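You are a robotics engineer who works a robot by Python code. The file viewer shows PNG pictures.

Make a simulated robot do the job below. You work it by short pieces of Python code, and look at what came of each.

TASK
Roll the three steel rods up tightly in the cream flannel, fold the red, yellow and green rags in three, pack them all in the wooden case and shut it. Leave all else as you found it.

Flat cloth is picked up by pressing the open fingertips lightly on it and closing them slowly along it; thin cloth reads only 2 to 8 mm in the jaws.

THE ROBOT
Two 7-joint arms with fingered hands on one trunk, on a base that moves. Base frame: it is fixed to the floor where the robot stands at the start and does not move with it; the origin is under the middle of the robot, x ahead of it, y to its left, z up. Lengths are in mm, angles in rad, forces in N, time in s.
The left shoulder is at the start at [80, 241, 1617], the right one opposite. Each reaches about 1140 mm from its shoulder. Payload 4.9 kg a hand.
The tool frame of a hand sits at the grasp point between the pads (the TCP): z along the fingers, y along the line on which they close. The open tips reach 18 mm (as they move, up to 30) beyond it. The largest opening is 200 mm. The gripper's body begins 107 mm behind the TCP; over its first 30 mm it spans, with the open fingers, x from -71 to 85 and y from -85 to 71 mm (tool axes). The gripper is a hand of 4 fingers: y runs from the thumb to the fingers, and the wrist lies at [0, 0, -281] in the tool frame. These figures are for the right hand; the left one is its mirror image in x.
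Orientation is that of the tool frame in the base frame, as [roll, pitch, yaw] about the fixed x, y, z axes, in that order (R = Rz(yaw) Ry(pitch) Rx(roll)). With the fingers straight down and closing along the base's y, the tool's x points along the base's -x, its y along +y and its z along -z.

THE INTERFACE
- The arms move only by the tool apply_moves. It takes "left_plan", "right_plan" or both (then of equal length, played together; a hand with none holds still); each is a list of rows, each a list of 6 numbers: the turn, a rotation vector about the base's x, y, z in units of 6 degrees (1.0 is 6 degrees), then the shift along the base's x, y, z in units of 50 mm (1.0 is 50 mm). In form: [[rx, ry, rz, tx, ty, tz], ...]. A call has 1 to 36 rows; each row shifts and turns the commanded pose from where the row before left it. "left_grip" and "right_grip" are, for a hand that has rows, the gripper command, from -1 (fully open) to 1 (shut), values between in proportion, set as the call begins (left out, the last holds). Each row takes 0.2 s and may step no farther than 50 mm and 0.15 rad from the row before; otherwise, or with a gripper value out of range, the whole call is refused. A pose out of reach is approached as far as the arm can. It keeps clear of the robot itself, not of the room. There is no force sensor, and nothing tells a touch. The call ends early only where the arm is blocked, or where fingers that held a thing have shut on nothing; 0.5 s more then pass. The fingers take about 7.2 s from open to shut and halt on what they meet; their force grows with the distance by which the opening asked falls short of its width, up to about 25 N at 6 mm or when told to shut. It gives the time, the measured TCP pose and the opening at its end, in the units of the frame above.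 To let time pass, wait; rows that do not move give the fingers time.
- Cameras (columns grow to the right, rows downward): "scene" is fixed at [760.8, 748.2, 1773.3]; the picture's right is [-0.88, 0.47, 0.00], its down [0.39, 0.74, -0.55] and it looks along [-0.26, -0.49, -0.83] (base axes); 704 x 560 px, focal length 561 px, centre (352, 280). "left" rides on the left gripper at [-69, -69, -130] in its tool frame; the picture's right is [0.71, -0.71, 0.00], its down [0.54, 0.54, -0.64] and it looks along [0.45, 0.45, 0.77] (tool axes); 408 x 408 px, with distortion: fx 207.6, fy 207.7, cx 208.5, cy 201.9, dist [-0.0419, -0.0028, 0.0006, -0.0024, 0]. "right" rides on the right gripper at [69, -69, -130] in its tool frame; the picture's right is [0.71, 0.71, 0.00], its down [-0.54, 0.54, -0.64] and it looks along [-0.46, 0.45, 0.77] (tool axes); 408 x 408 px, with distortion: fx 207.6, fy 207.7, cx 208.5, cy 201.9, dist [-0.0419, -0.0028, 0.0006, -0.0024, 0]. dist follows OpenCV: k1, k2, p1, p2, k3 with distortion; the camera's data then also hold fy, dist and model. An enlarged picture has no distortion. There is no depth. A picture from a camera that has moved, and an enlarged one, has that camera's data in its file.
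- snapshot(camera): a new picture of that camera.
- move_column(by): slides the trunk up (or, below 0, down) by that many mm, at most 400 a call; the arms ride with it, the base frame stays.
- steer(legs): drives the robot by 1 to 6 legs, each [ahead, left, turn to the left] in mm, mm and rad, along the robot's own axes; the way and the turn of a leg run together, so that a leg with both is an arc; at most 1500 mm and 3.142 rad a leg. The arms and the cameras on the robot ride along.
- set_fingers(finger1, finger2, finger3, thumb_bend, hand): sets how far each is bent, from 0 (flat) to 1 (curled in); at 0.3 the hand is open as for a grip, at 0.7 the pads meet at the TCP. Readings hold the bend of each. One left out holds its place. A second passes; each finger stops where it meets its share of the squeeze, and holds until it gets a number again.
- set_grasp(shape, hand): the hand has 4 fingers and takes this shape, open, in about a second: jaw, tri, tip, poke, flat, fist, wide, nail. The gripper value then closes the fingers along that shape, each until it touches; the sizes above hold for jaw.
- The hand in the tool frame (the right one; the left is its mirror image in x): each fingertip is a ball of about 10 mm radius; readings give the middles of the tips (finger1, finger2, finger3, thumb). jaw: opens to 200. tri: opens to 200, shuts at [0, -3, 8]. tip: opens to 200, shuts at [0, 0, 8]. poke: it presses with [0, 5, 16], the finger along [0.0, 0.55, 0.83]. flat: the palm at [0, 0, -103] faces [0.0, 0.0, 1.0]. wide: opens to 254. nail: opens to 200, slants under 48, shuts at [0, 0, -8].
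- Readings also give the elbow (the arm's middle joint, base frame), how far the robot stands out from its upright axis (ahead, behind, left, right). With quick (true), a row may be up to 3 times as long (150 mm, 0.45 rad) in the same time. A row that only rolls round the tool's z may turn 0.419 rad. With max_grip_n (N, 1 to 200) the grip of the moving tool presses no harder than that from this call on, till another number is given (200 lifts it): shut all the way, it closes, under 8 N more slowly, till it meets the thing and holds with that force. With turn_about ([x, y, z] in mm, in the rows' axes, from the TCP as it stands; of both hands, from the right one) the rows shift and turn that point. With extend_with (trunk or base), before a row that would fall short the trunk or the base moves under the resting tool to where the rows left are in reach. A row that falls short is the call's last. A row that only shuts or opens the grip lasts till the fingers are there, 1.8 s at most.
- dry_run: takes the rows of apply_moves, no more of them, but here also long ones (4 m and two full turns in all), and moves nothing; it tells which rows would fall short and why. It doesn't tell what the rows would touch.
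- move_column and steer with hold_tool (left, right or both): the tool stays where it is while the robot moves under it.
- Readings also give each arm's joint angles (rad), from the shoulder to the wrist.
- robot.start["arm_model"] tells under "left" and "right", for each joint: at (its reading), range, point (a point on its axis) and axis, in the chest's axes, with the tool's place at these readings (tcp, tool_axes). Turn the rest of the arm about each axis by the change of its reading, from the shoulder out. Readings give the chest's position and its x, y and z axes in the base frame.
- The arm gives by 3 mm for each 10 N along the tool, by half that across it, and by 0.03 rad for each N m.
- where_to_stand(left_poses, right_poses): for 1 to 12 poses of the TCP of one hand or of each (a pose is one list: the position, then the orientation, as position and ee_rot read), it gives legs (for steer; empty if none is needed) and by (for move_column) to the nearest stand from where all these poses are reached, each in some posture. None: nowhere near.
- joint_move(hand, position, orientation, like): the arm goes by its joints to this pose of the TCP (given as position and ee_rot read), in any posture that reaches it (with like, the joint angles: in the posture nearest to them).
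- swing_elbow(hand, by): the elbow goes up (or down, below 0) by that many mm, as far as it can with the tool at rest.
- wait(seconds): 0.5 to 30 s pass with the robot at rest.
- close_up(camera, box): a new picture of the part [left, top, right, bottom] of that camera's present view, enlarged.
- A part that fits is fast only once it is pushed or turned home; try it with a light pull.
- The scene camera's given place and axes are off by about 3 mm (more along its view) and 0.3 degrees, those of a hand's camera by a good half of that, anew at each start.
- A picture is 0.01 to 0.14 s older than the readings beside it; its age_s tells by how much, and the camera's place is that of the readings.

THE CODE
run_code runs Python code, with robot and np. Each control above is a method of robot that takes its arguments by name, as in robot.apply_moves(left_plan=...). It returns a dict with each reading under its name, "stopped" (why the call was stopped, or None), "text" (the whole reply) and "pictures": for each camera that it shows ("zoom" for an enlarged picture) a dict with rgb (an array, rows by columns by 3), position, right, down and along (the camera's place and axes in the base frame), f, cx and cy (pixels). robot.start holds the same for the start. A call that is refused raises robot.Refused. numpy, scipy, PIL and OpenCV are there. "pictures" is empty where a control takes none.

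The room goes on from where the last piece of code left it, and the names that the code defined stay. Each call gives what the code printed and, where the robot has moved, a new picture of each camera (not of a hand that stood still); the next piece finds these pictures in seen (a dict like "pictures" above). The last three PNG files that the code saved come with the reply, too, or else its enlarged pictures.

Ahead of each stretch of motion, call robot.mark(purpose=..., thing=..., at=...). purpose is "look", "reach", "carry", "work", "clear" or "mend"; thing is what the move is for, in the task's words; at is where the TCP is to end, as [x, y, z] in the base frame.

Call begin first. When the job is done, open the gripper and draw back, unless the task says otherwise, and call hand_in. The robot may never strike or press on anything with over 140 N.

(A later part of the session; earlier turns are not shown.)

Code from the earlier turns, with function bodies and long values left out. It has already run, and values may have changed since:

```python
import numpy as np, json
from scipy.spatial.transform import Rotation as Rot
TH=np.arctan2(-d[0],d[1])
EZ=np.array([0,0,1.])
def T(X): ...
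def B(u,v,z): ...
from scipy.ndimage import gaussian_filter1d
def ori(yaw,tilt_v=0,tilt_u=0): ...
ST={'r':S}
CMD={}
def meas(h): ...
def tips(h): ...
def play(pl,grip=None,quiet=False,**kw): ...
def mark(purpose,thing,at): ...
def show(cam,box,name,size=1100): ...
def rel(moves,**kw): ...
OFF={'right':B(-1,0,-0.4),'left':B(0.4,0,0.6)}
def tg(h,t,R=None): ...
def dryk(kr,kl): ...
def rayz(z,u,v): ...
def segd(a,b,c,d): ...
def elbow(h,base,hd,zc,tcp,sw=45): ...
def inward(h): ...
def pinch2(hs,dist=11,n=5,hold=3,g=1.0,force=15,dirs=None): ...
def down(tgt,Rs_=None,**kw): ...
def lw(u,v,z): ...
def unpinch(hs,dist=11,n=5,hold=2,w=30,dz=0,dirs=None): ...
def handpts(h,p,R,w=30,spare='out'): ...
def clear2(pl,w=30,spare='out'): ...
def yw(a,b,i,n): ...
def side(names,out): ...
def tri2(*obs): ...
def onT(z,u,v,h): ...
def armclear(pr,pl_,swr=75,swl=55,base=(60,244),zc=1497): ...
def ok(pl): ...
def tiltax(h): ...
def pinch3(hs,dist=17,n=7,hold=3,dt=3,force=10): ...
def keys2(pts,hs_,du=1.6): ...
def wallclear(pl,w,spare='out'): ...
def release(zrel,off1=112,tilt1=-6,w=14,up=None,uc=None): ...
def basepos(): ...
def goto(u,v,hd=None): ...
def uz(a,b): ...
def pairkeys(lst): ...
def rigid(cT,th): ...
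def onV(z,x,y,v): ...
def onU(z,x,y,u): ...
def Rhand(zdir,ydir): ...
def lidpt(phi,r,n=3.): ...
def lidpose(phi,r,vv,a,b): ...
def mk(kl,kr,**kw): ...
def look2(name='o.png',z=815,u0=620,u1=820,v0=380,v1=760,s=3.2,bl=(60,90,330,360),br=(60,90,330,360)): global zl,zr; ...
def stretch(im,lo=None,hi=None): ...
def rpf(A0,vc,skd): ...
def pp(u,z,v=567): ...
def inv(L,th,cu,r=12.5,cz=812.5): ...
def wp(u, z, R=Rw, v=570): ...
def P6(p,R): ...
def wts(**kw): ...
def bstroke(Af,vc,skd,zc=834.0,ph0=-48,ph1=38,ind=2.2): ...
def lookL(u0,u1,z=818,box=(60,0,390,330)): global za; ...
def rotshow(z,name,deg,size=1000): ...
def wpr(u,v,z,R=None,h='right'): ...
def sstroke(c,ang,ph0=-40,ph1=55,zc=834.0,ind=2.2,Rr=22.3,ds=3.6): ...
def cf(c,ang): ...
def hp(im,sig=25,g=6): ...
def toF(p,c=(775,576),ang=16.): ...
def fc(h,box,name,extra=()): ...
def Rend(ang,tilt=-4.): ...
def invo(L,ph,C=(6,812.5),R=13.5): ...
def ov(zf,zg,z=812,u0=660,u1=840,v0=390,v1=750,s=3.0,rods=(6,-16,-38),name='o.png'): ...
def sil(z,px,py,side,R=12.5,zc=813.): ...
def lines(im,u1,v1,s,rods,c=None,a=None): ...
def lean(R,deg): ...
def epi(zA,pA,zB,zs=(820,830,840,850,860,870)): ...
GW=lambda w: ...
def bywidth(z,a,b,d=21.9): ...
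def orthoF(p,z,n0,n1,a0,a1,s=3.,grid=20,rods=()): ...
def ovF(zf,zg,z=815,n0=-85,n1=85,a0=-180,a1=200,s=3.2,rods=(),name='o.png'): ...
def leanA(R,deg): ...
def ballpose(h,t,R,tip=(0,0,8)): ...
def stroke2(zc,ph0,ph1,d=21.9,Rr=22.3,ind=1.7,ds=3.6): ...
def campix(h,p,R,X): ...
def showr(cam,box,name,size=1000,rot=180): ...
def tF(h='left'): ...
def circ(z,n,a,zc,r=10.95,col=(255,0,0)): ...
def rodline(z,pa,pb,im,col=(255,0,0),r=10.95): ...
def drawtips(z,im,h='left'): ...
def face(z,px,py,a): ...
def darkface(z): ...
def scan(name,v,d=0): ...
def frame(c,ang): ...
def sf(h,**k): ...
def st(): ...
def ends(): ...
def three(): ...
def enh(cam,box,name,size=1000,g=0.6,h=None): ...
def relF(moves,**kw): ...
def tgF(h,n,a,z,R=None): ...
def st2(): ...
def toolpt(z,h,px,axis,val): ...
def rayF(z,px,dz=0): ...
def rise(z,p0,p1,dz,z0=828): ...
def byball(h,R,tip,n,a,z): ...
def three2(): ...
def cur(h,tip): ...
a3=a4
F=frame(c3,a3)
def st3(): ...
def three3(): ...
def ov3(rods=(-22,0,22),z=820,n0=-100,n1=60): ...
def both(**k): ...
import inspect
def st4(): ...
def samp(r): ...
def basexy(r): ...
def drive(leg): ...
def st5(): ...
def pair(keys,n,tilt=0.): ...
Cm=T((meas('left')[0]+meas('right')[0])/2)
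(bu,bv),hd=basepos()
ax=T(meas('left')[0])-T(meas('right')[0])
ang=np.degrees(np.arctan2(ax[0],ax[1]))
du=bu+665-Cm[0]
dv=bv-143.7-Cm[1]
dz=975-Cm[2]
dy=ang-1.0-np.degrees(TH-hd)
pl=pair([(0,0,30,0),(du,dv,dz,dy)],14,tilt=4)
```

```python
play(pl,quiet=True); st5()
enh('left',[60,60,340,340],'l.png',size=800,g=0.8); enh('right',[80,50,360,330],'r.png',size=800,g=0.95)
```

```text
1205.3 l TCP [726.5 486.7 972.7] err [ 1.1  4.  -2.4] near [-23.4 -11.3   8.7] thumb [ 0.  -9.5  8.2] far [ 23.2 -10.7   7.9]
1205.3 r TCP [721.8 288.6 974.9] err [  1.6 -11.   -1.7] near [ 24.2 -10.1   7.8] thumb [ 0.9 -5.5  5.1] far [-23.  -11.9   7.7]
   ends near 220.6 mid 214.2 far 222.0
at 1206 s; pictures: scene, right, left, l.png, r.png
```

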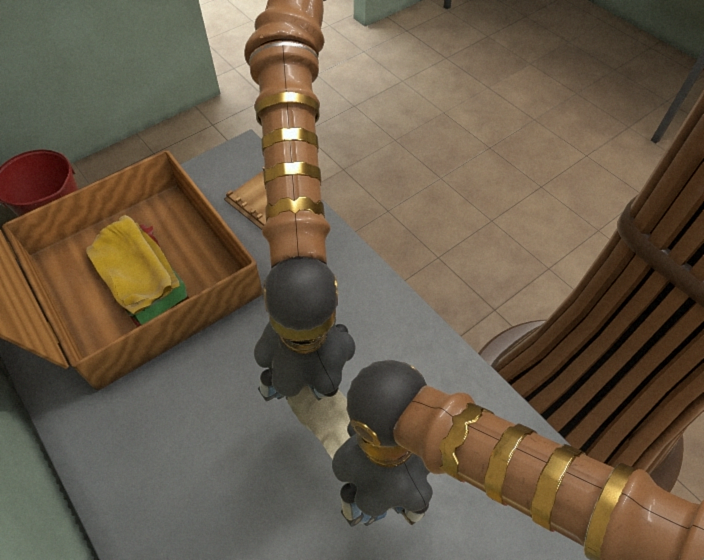

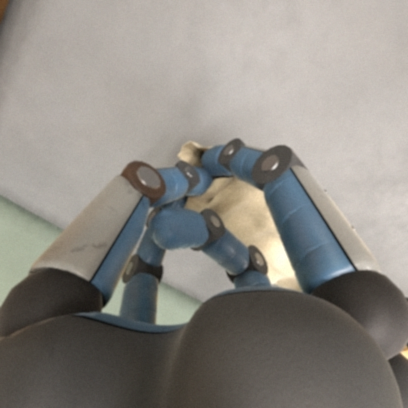

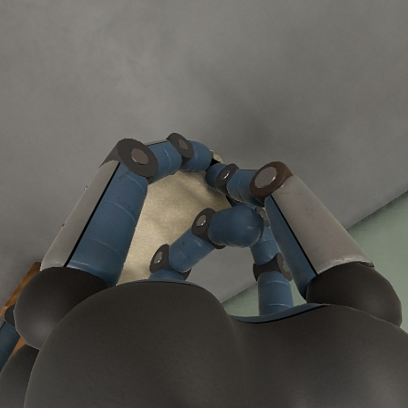

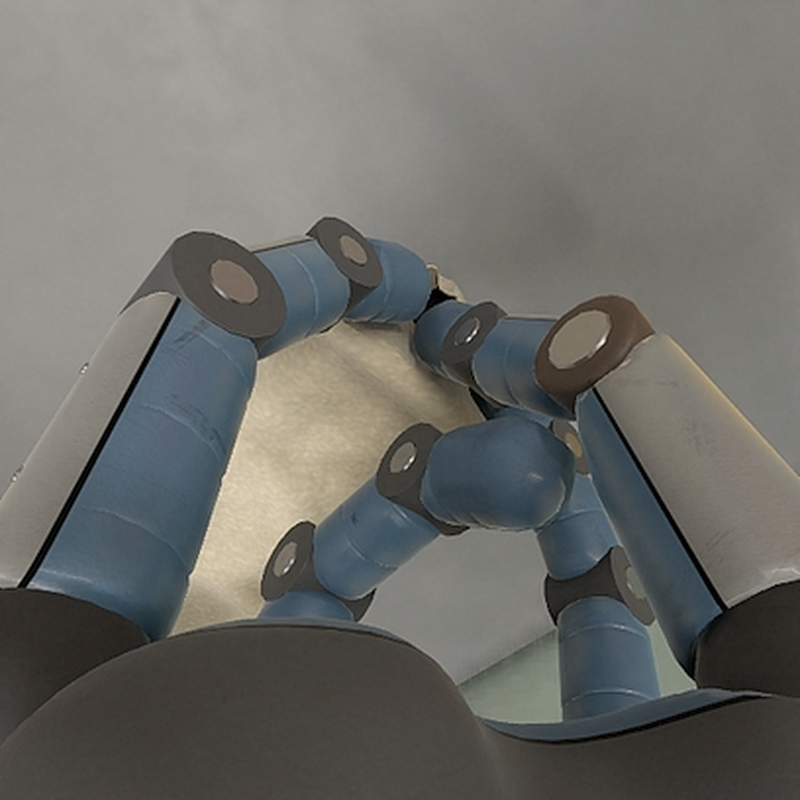

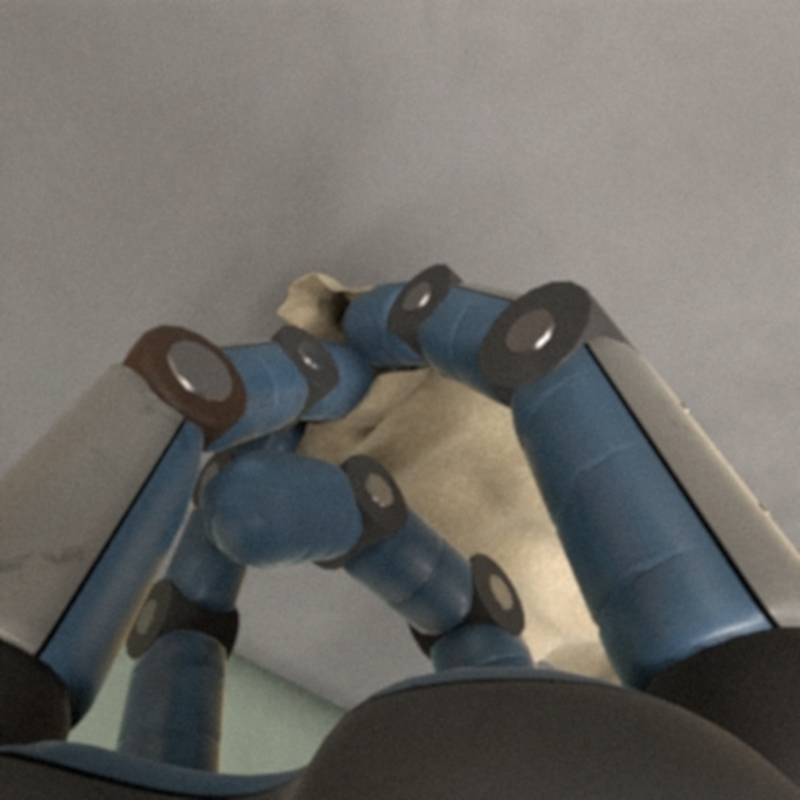

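```python
show('scene',[250,350,440,540],'s.png',950)
enh('right',[150,120,280,250],'r.png',size=850,g=0.95)
enh('left',[130,120,270,260],'l.png',size=850,g=0.8)
```

```text
at 1206 s; pictures: s.png, r.png, l.png
```

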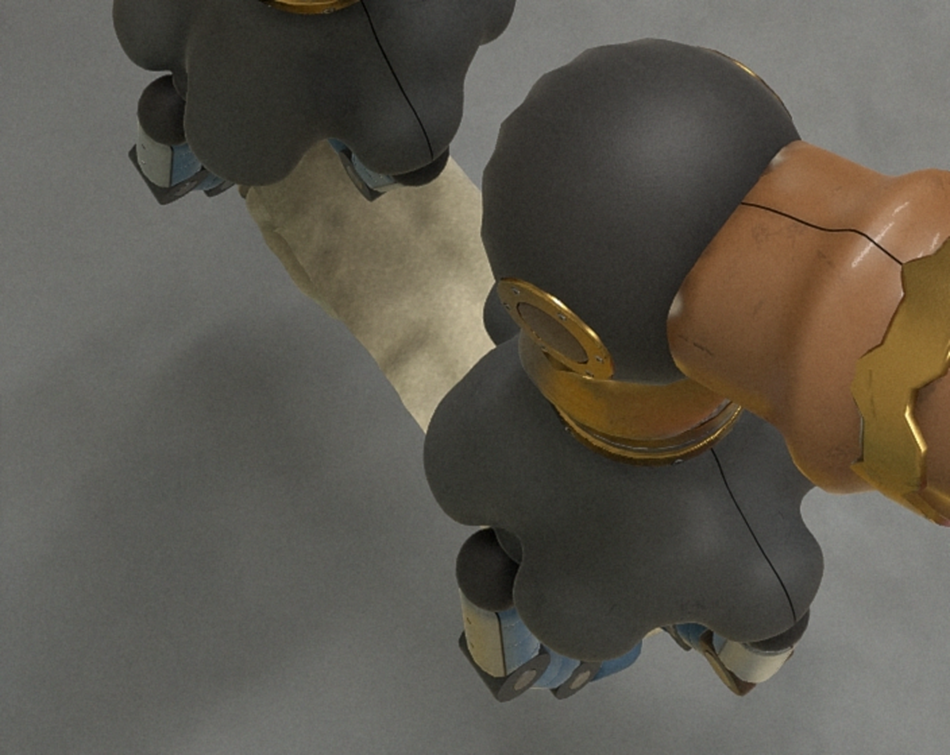

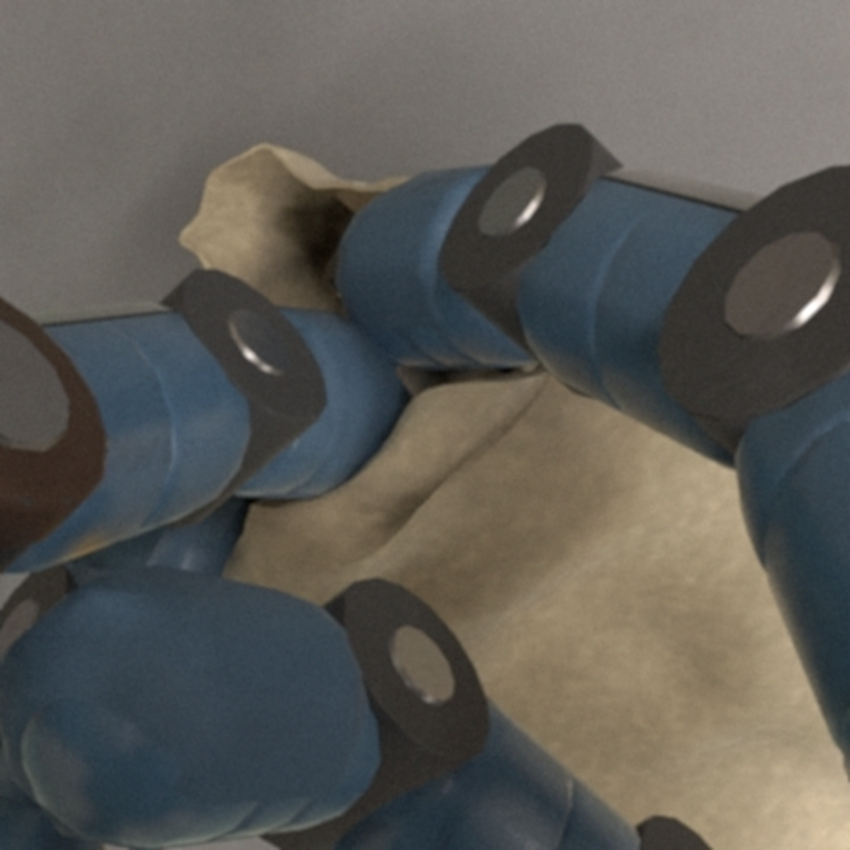

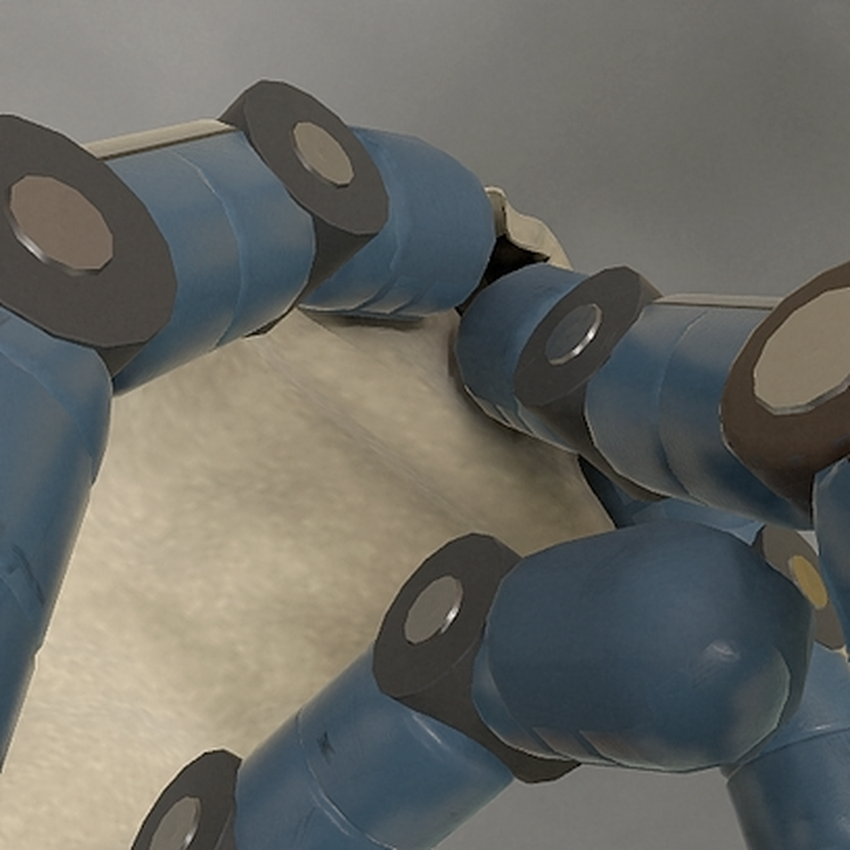

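```python
mark('mend','flannel roll with the three steel rods',B(724,388,845))
play(pair([(0,0,-130,0)],6,tilt=-4),quiet=True); st5()
enh('right',[150,120,280,250],'r.png',size=850,g=0.95)
enh('left',[130,120,270,260],'l.png',size=850,g=0.8)
```

```text
1207.8 l TCP [726.  487.4 843.9] err [ 1.6  4.2 -1.9] near [-23.4 -11.3   8.7] thumb [ 0.  -9.5  8.2] far [ 23.2 -10.7   7.9]
1207.8 r TCP [721.8 288.9 845.5] err [  1.7 -10.2  -1.8] near [ 24.3 -10.1   8.6] thumb [ 0.9 -5.5  5.1] far [-23.  -11.9   7.7]
   ends near 220.0 mid 213.8 far 221.7
at 1209 s; pictures: scene, right, left, r.png, l.png
```

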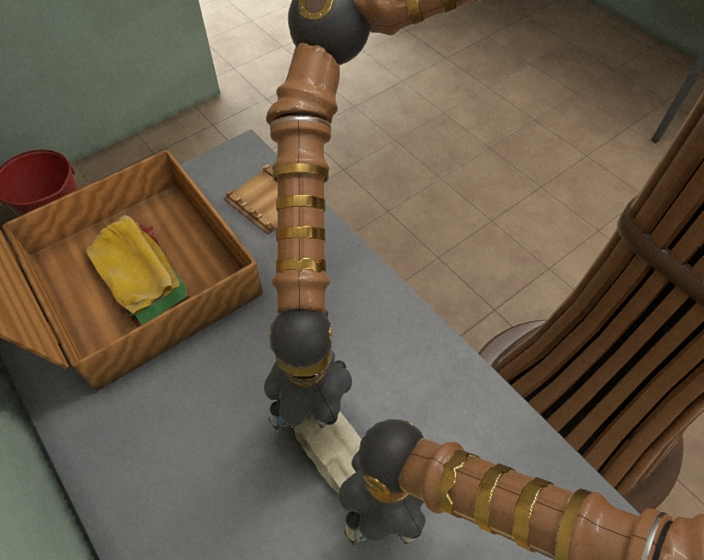

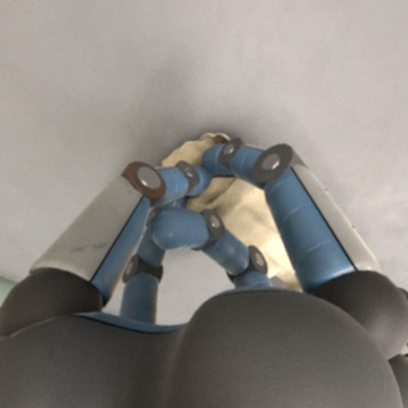

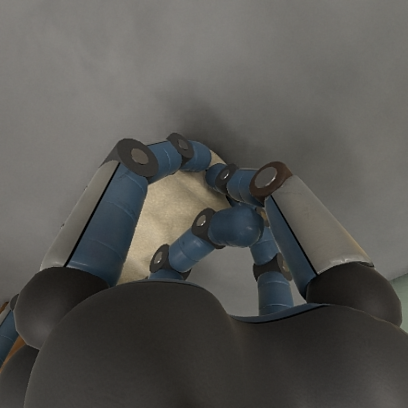

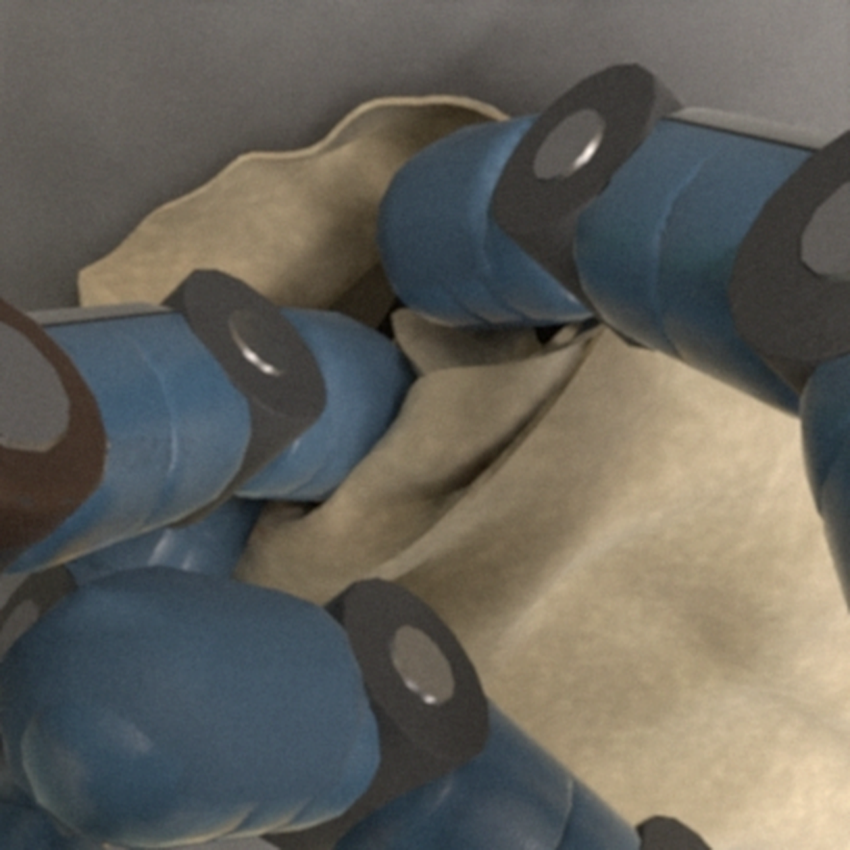

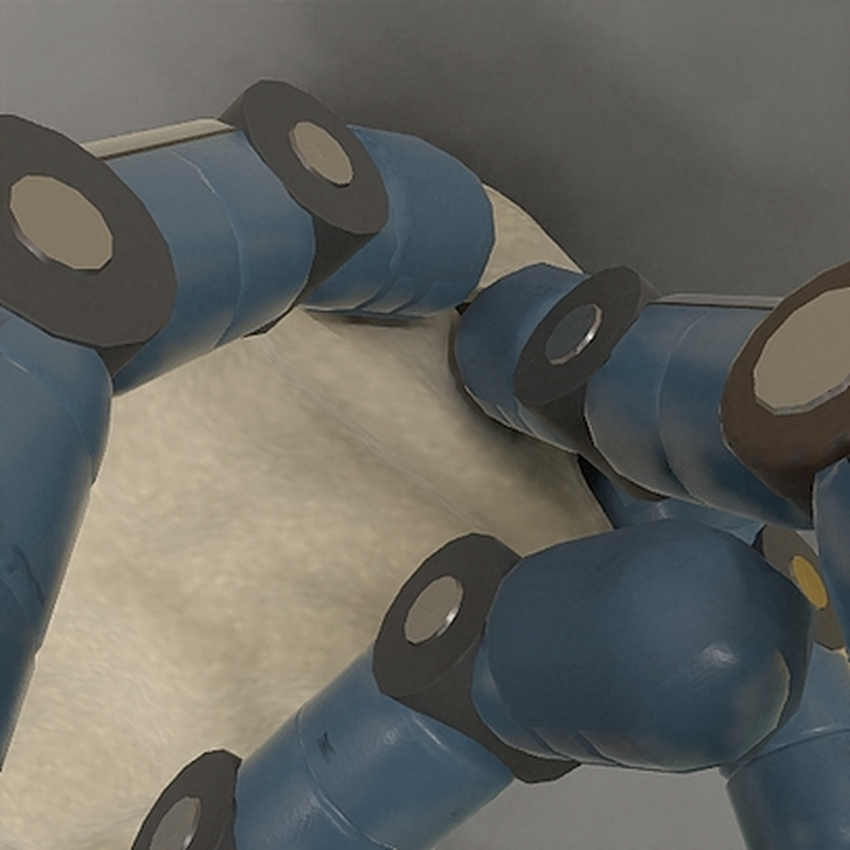

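```python
print(ST['r']['right_bend'],ST['r']['left_bend'])
play(pair([(0,0,-9,0)],2),quiet=True); st5()
ST['r']=robot.set_fingers(hand='right',thumb_bend=0.63,finger1=0.652); st5()
play(pair([(0,0,-15.5,0)],3),quiet=True); st5()
print([np.round(T(CMD[h][0]+OFF[h]),1) for h in ('left','right')])
enh('right',[130,100,300,270],'r.png',size=850,g=0.95)
enh('left',[120,110,280,270],'l.png',size=850,g=0.8)
show('scene',[260,380,420,540],'s.png',900)
```

```text
[0.64, 1.0, 0.65, 0.71] [0.65, 1.0, 0.65, 0.7]
1209.5 l TCP [726.4 486.7 835. ] err [ 1.2  3.5 -1.8] near [-23.4 -11.3   8.7] thumb [ 0.  -9.5  8.2] far [ 23.2 -10.7   7.9]
1209.5 r TCP [722.5 288.3 836.6] err [  1.  -10.8  -1.7] near [18.7 -9.4  6.9] thumb [-0.2 -5.4  4.2] far [-23.  -11.9   7.7]
   ends near 219.3 mid 213.6 far 221.5
1210.9 l TCP [726.4 486.6 835.1] err [ 1.2  3.4 -1.7] near [-23.  -11.    8.1] thumb [ 0.  -9.5  8.2] far [ 23.2 -10.7   7.9]
1210.9 r TCP [722.4 288.4 836.7] err [  1.1 -10.6  -1.6] near [ 20.  -11.2   8.2] thumb [  0.2 -26.9   7.3] far [-23.  -11.9   7.7]
   ends near 220.4 mid 234.9 far 221.3
1212.1 l TCP [727.1 487.  822.2] err [0.6 3.8 0.9] near [-21.4 -11.    6.8] thumb [-0.2 -8.2  8.5] far [ 22.1 -11.    7.3]
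1212.1 r TCP [722.6 288.5 823. ] err [  0.9 -10.6   0.2] near [ 22.1 -10.6   8.7] thumb [  0.2 -26.9   7.3] far [-21.7 -11.3   7.7]
   ends near 220.2 mid 233.9 far 221.2
[array([727.6, 483.2, 821.3]), array([723.7, 299.1, 822.8])]
at 1213 s; pictures: scene, right, left, r.png, l.png, s.png
```

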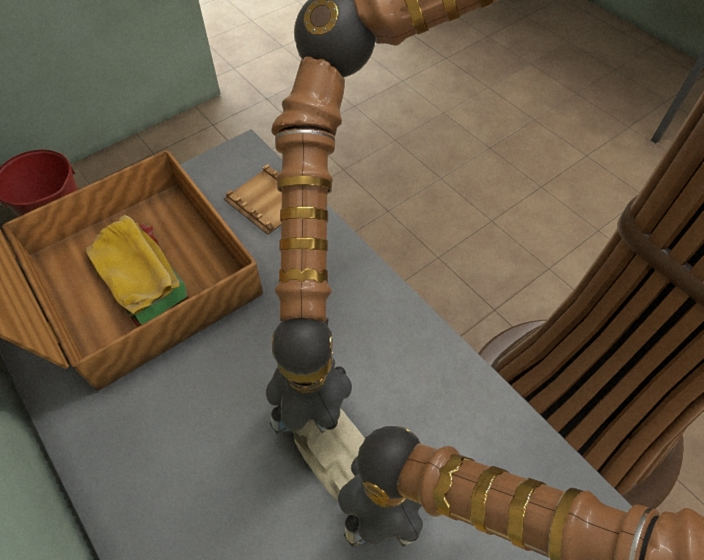

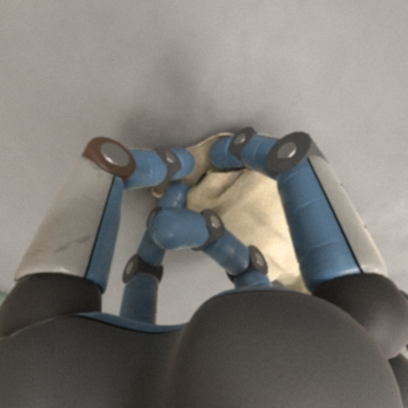

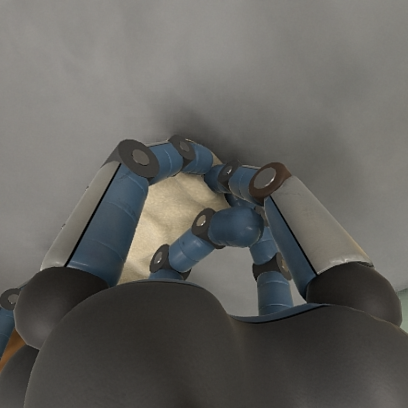

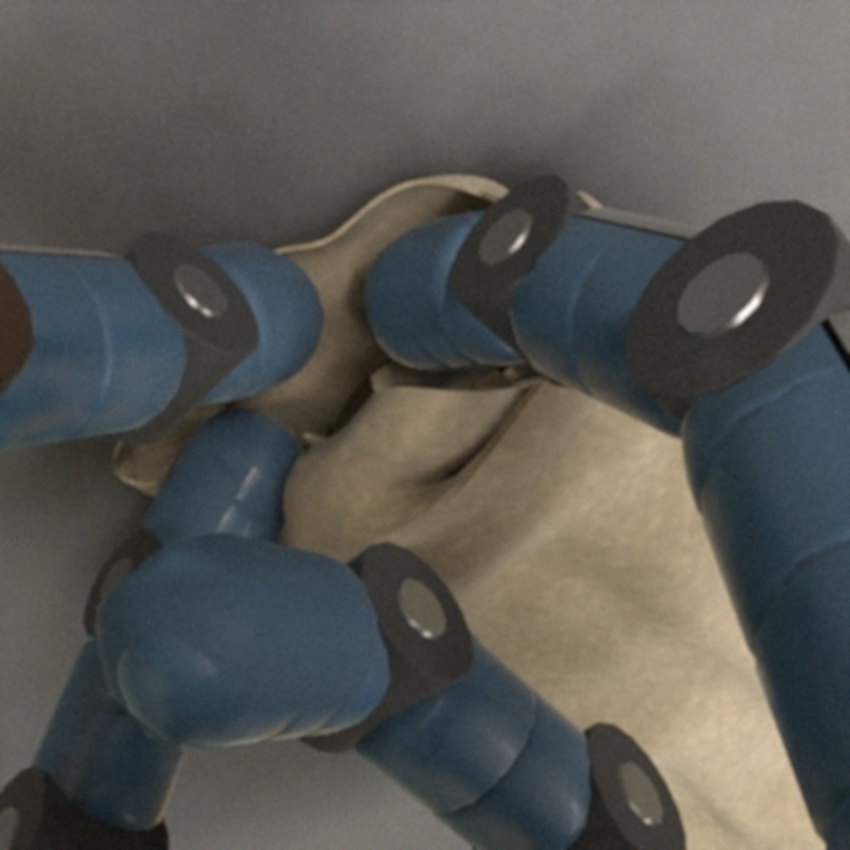

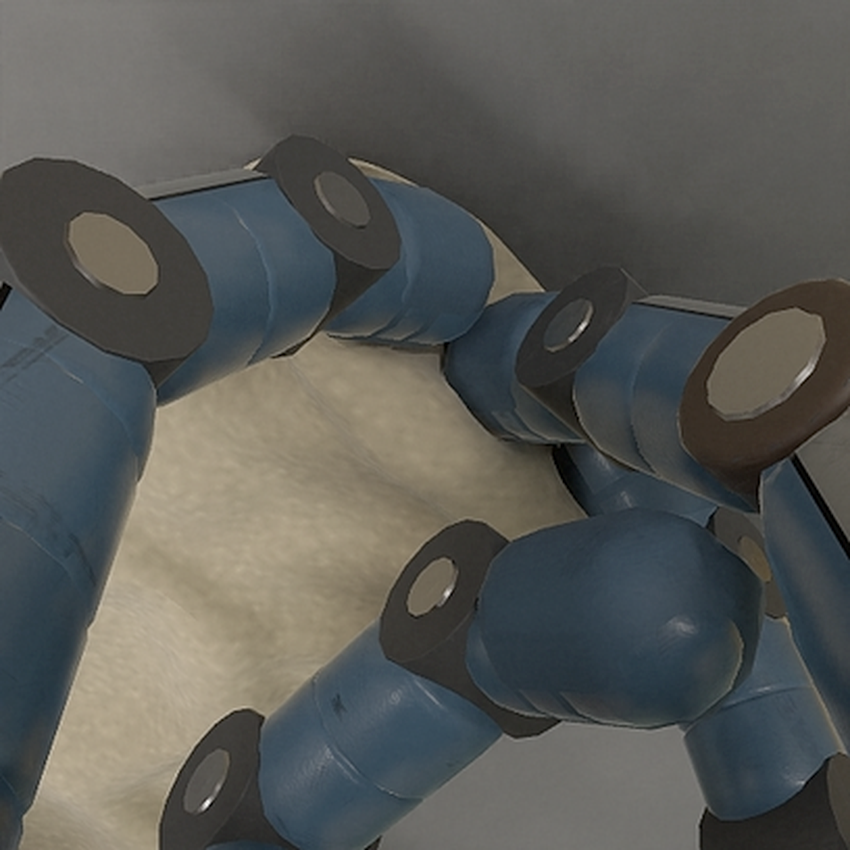

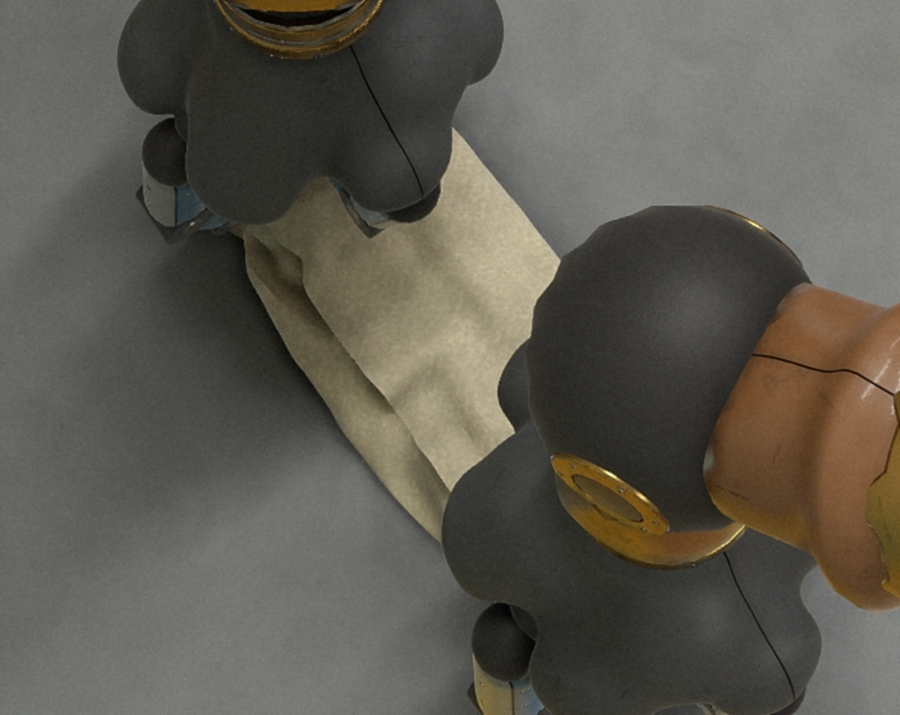

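```python
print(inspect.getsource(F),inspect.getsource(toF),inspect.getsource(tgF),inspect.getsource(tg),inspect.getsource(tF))
c3=np.array([724.8,387.8]); a3=1.3 if abs(a3)>4 else np.radians(1.3)
_a=np.radians(1.3); av=B(np.sin(_a),np.cos(_a),0); nv=B(-np.cos(_a),np.sin(_a),0)
EL=ori(-1.3-180); ER=ori(-1.3); Rr={'left':EL,'right':ER}
print(a3,[np.degrees((CMD[h][1]*Rr[h].inv()).as_rotvec()).round(1) for h in Rr],[np.degrees((meas(h)[1]*Rr[h].inv()).as_rotvec()).round(1) for h in Rr])
st4()
```

```text
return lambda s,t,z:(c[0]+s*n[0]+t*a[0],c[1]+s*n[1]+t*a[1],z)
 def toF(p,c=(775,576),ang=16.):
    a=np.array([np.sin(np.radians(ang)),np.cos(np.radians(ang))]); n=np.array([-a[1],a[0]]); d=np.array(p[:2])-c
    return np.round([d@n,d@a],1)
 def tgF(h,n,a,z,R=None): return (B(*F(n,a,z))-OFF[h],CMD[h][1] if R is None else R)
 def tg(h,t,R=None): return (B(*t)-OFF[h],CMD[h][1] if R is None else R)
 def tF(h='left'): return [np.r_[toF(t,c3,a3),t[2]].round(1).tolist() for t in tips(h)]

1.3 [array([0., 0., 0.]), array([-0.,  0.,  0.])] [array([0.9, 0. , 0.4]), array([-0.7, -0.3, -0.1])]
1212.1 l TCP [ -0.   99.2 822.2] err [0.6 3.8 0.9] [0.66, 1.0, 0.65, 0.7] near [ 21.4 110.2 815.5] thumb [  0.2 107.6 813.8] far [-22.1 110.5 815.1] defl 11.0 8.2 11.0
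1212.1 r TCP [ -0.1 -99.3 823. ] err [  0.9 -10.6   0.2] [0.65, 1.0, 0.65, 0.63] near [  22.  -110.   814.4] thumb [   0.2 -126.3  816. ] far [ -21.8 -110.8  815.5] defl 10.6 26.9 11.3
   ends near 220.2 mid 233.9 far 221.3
at 1213 s; pictures: none, as the robot has not moved
```

```python
def setframe(c,ang):
    global c3,a3,av,nv,F,EL,ER,Rr
    c3=np.array(c,float); a3=ang; s_,c_=np.sin(np.radians(ang)),np.cos(np.radians(ang))
    av=B(s_,c_,0); nv=B(-c_,s_,0); cc=c3.copy()
    F=lambda n,a,z:(cc[0]-n*c_+a*s_,cc[1]+n*s_+a*c_,z)
    EL=ori(-ang-180); ER=ori(-ang); Rr={'left':EL,'right':ER}
setframe((724.8,387.8),1.3)
play(relF({'left':[(0,18,0)],'right':[(0,-18,0)]},n=3),quiet=True); st4()
both(finger1=0.644,finger3=0.644,thumb_bend=0.70); st4()
enh('right',[130,100,300,270],'r.png',size=850,g=0.95)
enh('left',[120,110,280,270],'l.png',size=850,g=0.8)
show('scene',[260,380,420,540],'s.png',900)
```

```text
1214.8 l TCP [  1.4 110.6 821.5] err [ 2.  -2.9  0.2] [0.65, 1.0, 0.65, 0.71] near [ 23.8 111.6 813.5] thumb [  1.  117.6 814.3] far [-20.2 111.8 813.2] defl 1.1 7.0 1.1
1214.8 r TCP [   1.4 -109.5  822.7] err [ 2.3 -2.8 -0.1] [0.65, 1.0, 0.65, 0.63] near [  23.6 -110.7  814.7] thumb [   1.6 -136.4  815.4] far [ -20.3 -111.   814.4] defl 1.2 26.9 1.4
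   ends near 222.3 mid 254.0 far 222.8
1216.8 l TCP [  1.3 110.8 821.5] err [ 2.  -2.7  0.2] [0.65, 1.0, 0.64, 0.7] near [ 25.1 111.7 813.6] thumb [  1.4 120.9 813.1] far [-22.1 111.6 813.1] defl 1.0 10.1 0.7
1216.8 r TCP [   1.3 -108.7  822.6] err [ 2.2 -2.  -0.2] [0.64, 1.0, 0.64, 0.7] near [  26.5 -109.2  814.2] thumb [   1.5 -118.4  815.4] far [ -23.6 -110.4  814.4] defl 0.5 9.7 1.6
   ends near 220.9 mid 239.3 far 222.0
at 1217 s; pictures: scene, right, left, r.png, l.png, s.png
```

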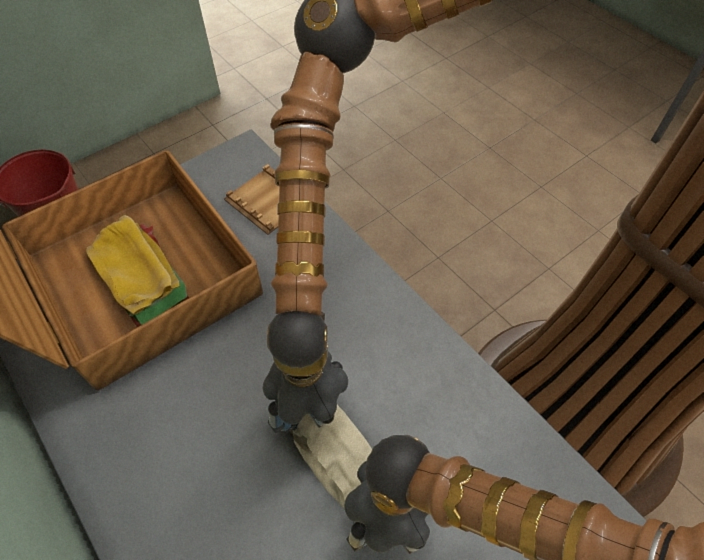

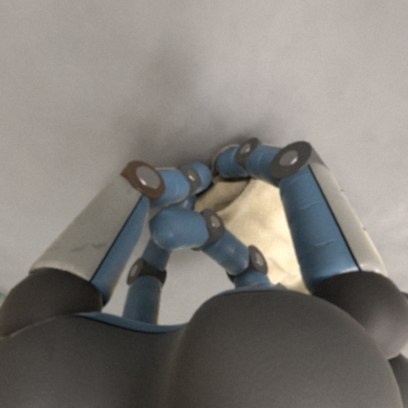

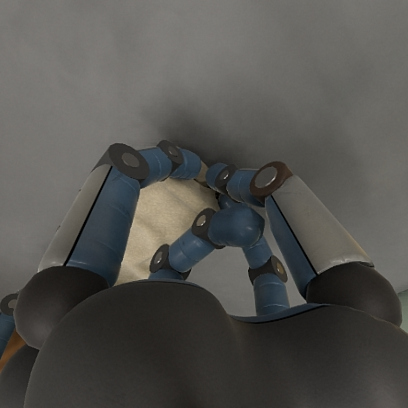

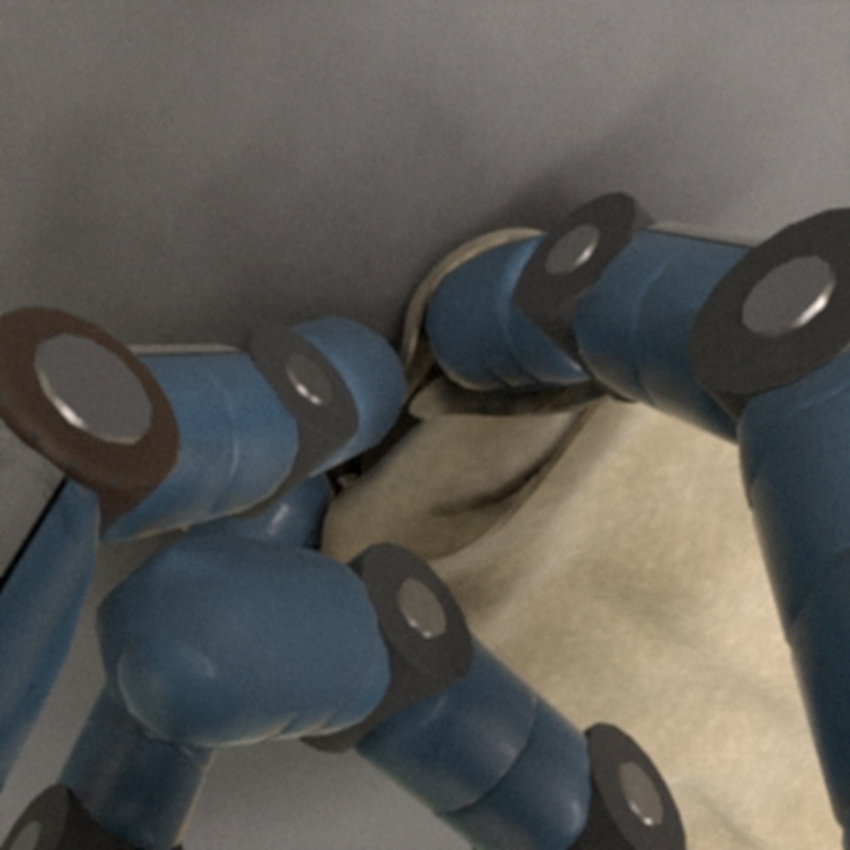

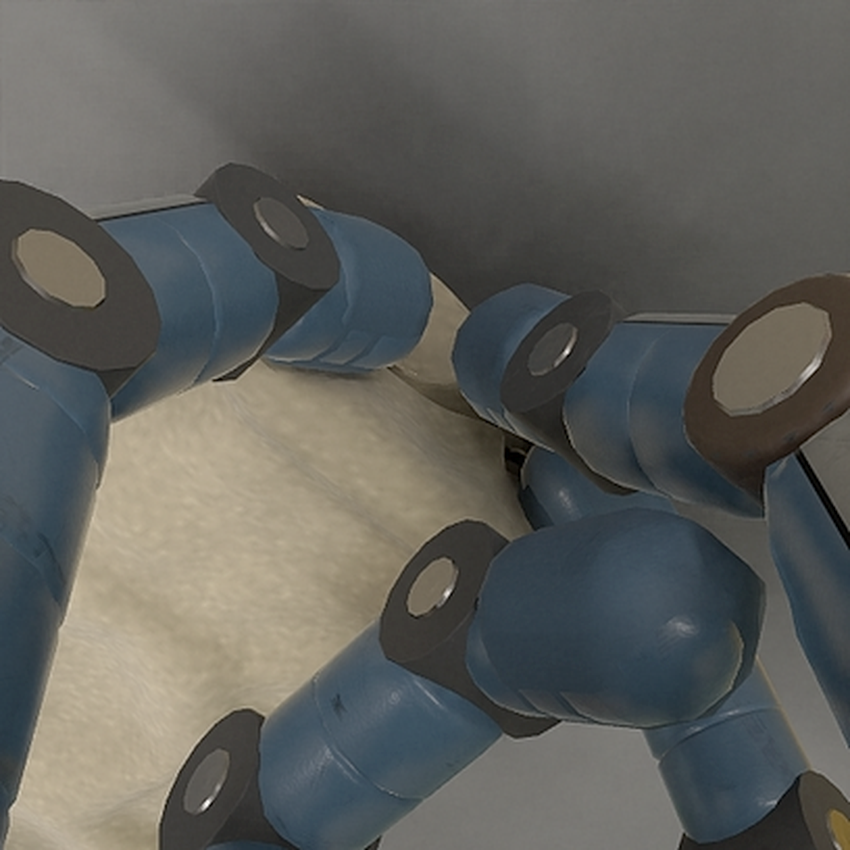

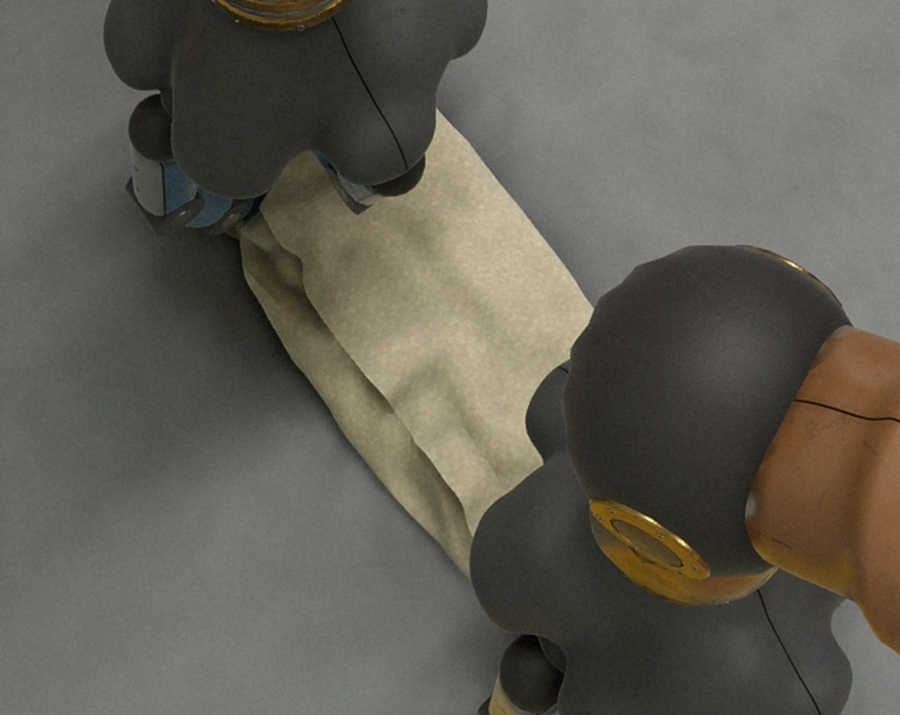

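```python
for h in ('left','right'): OFF[h]=meas(h)[0]-CMD[h][0]
mark('reach','flannel roll with the three steel rods',F(0,100,820))
play(relF({'left':[(0,0,-1.8),(0,-17,-1.8)],'right':[(0,0,-2.8),(0,17,-2.8)]},n=6),quiet=True); st4()
both(thumb_bend=0.722); st4()
ST['r']=robot.wait(seconds=0.5); st4()
enh('right',[130,100,300,270],'r.png',size=850,g=0.95)
enh('left',[120,110,280,270],'l.png',size=850,g=0.8)
```

```text
1218.5 l TCP [ -0.3 101.7 820. ] err [-1.7  7.9  0.3] [0.65, 1.0, 0.65, 0.7] near [ 24.3 112.9 813.2] thumb [ -0.5 112.1 810.5] far [-24.8 112.3 813.4] defl 11.0 10.3 10.6
1218.5 r TCP [   0.8 -100.2  820.9] err [-0.5 -8.5  1.1] [0.64, 1.0, 0.64, 0.7] near [  25.6 -107.   813.1] thumb [   1.  -110.   813.8] far [ -24.3 -109.3  813.4] defl 6.7 9.7 9.0
   ends near 219.9 mid 222.1 far 221.6
1221.2 l TCP [ -0.7 102.2 819.7] err [-2.   8.4  0. ] [0.65, 1.0, 0.64, 0.71] near [ 23.9 113.3 812.8] thumb [ -1.3 110.3 812.6] far [-24.7 111.5 812.4] defl 11.0 8.0 9.3
1221.2 r TCP [   0.5 -100.9  820.2] err [-0.8 -9.1  0.4] [0.64, 1.0, 0.64, 0.75] near [  27.1 -108.7  813.7] thumb [   0.6 -108.2  812.8] far [ -24.6 -110.1  812.8] defl 7.9 7.2 9.0
   ends near 222.0 mid 218.5 far 221.6
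1221.8 l TCP [ -0.3 101.8 819.6] err [-1.7  8.  -0.1] [0.65, 1.0, 0.64, 0.71] near [ 22.8 113.5 813.5] thumb [ -1.4 109.6 813. ] far [-25.  112.1 811.4] defl 11.6 7.7 10.2
1221.8 r TCP [   1.  -100.1  820.8] err [-0.3 -8.3  1. ] [0.64, 1.0, 0.64, 0.7] near [  25.2 -109.   811.3] thumb [   0.9 -109.3  813.8] far [ -24.  -109.4  813.1] defl 8.8 9.1 9.2
   ends near 222.5 mid 218.9 far 221.5
at 1223 s; pictures: scene, right, left, r.png, l.png
```

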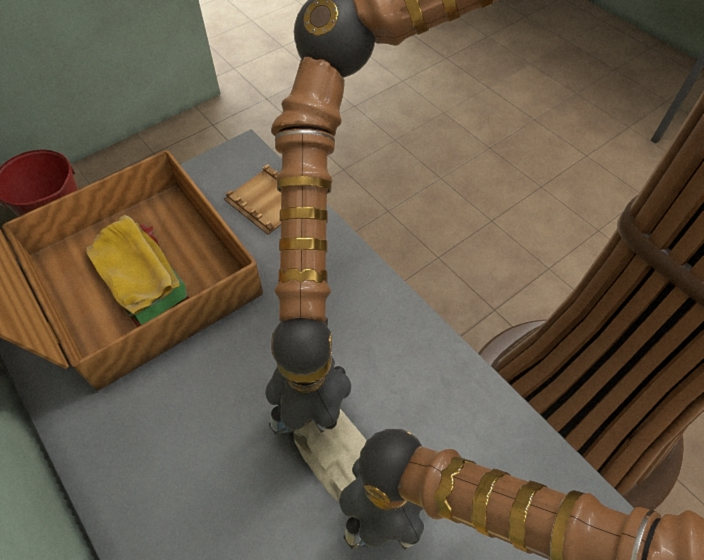

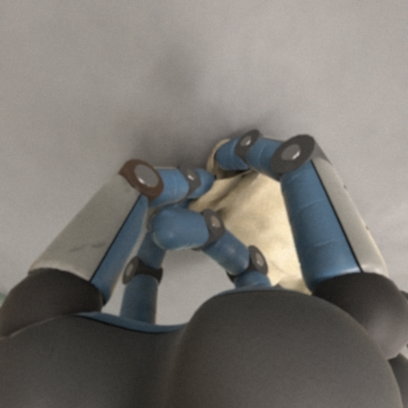

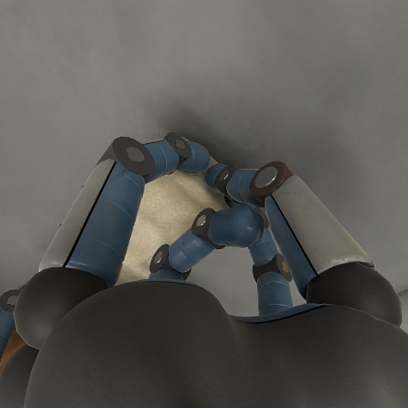

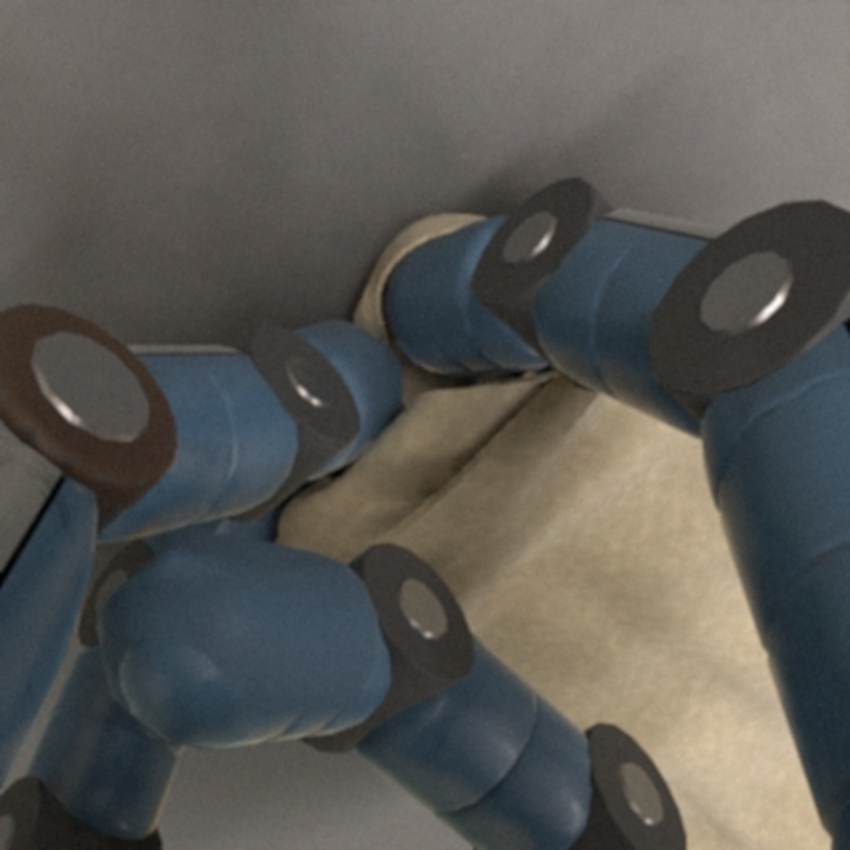

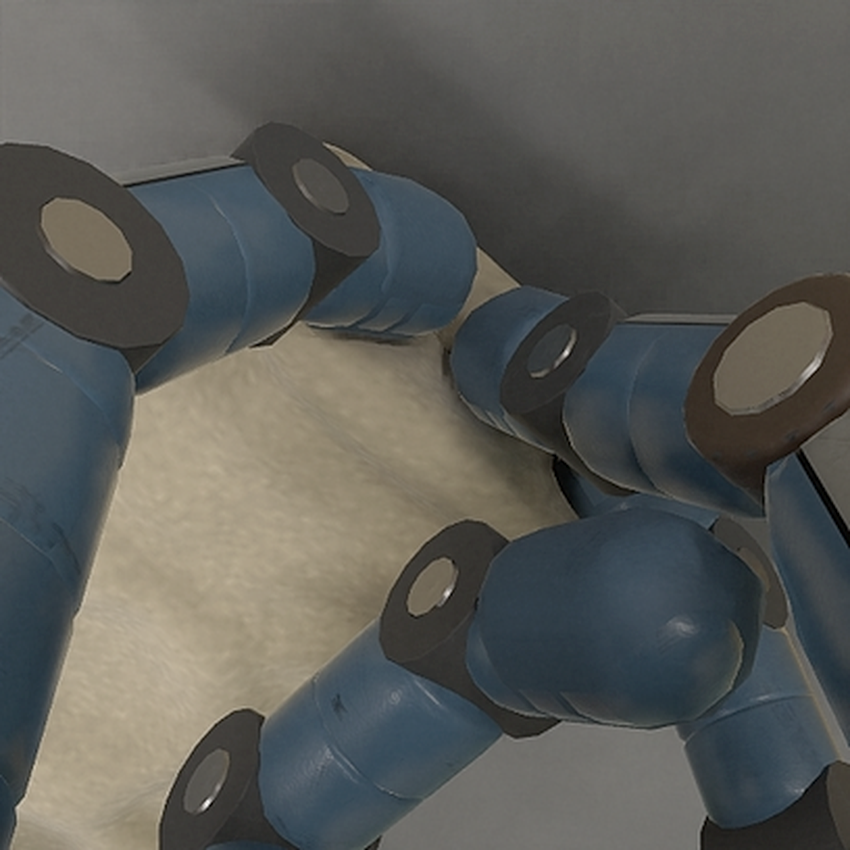

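```python
def samp2(r):
    ST['r']=r; L=np.array(tips('left'));R_=np.array(tips('right'))
    ax=meas('left')[0]-meas('right')[0]; ax[2]=0; ax/=np.linalg.norm(ax)
    e=[meas(h)[0]-CMD[h][0]-OFF[h] for h in ('left','right')]; Ft=((e[0]-e[1])@ax)/0.3
    fl,fr=np.array(r['left_fingertips']),np.array(r['right_fingertips']); d=-np.mean([fl[0,1],fl[2,1],fr[0,1],fr[2,1]])
    print(r['t'],'F %.0f lat %.1f thumbF %.0f load %.1f'%(Ft,d,Ft-4.2*d,e[0][2]+e[1][2]),'L',r['left_bend'][::3],fl[0],fl[3],fl[2],'R',r['right_bend'][::3],fr[0],fr[3],fr[2],np.round([np.linalg.norm(L[i]-R_[i]) for i in (0,3,2)],1))
np.set_printoptions(precision=1,suppress=True,linewidth=250)
for i in range(4): samp2(robot.wait(seconds=0.5))
```

```text
1226.6 F 60 lat 8.2 thumbF 26 load 1.1 L [0.65, 0.7] [-24.5  -9.8   7. ] [ 0.1 -9.7  7.2] [23.9 -9.1  8.5] R [0.63, 0.71] [26.5 -6.1  8.1] [ 0.1 -5.   6. ] [-23.8  -7.7   8.1] [219.6 218.4 220.6]
1227.3 F 61 lat 8.4 thumbF 25 load 1.0 L [0.65, 0.7] [-23.9 -10.8   6.9] [ 0.1 -9.7  7.2] [23.9 -9.1  8.5] R [0.65, 0.75] [23.  -5.9  8.4] [ 0.1 -5.   6. ] [-23.8  -7.7   8.1] [220.5 218.5 220.8]
1227.9 F 61 lat 8.2 thumbF 26 load 1.0 L [0.65, 0.7] [-24.3 -10.1   7.4] [ 0.1 -9.7  7.2] [23.9 -9.1  8.5] R [0.62, 0.72] [28.8 -5.9  8.5] [-0.4 -4.   6.4] [-23.8  -7.7   8.1] [220.  217.6 220.7]
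1228.5 F 60 lat 8.3 thumbF 26 load 1.1 L [0.65, 0.7] [-24.3 -10.1   7.4] [ 0.1 -9.7  7.2] [23.9 -9.1  8.5] R [0.65, 0.75] [21.  -6.3  7.8] [-0.4 -4.   6.4] [-23.8  -7.7   8.1] [220.2 217.5 220.8]
at 1229 s; pictures: scene, right
```

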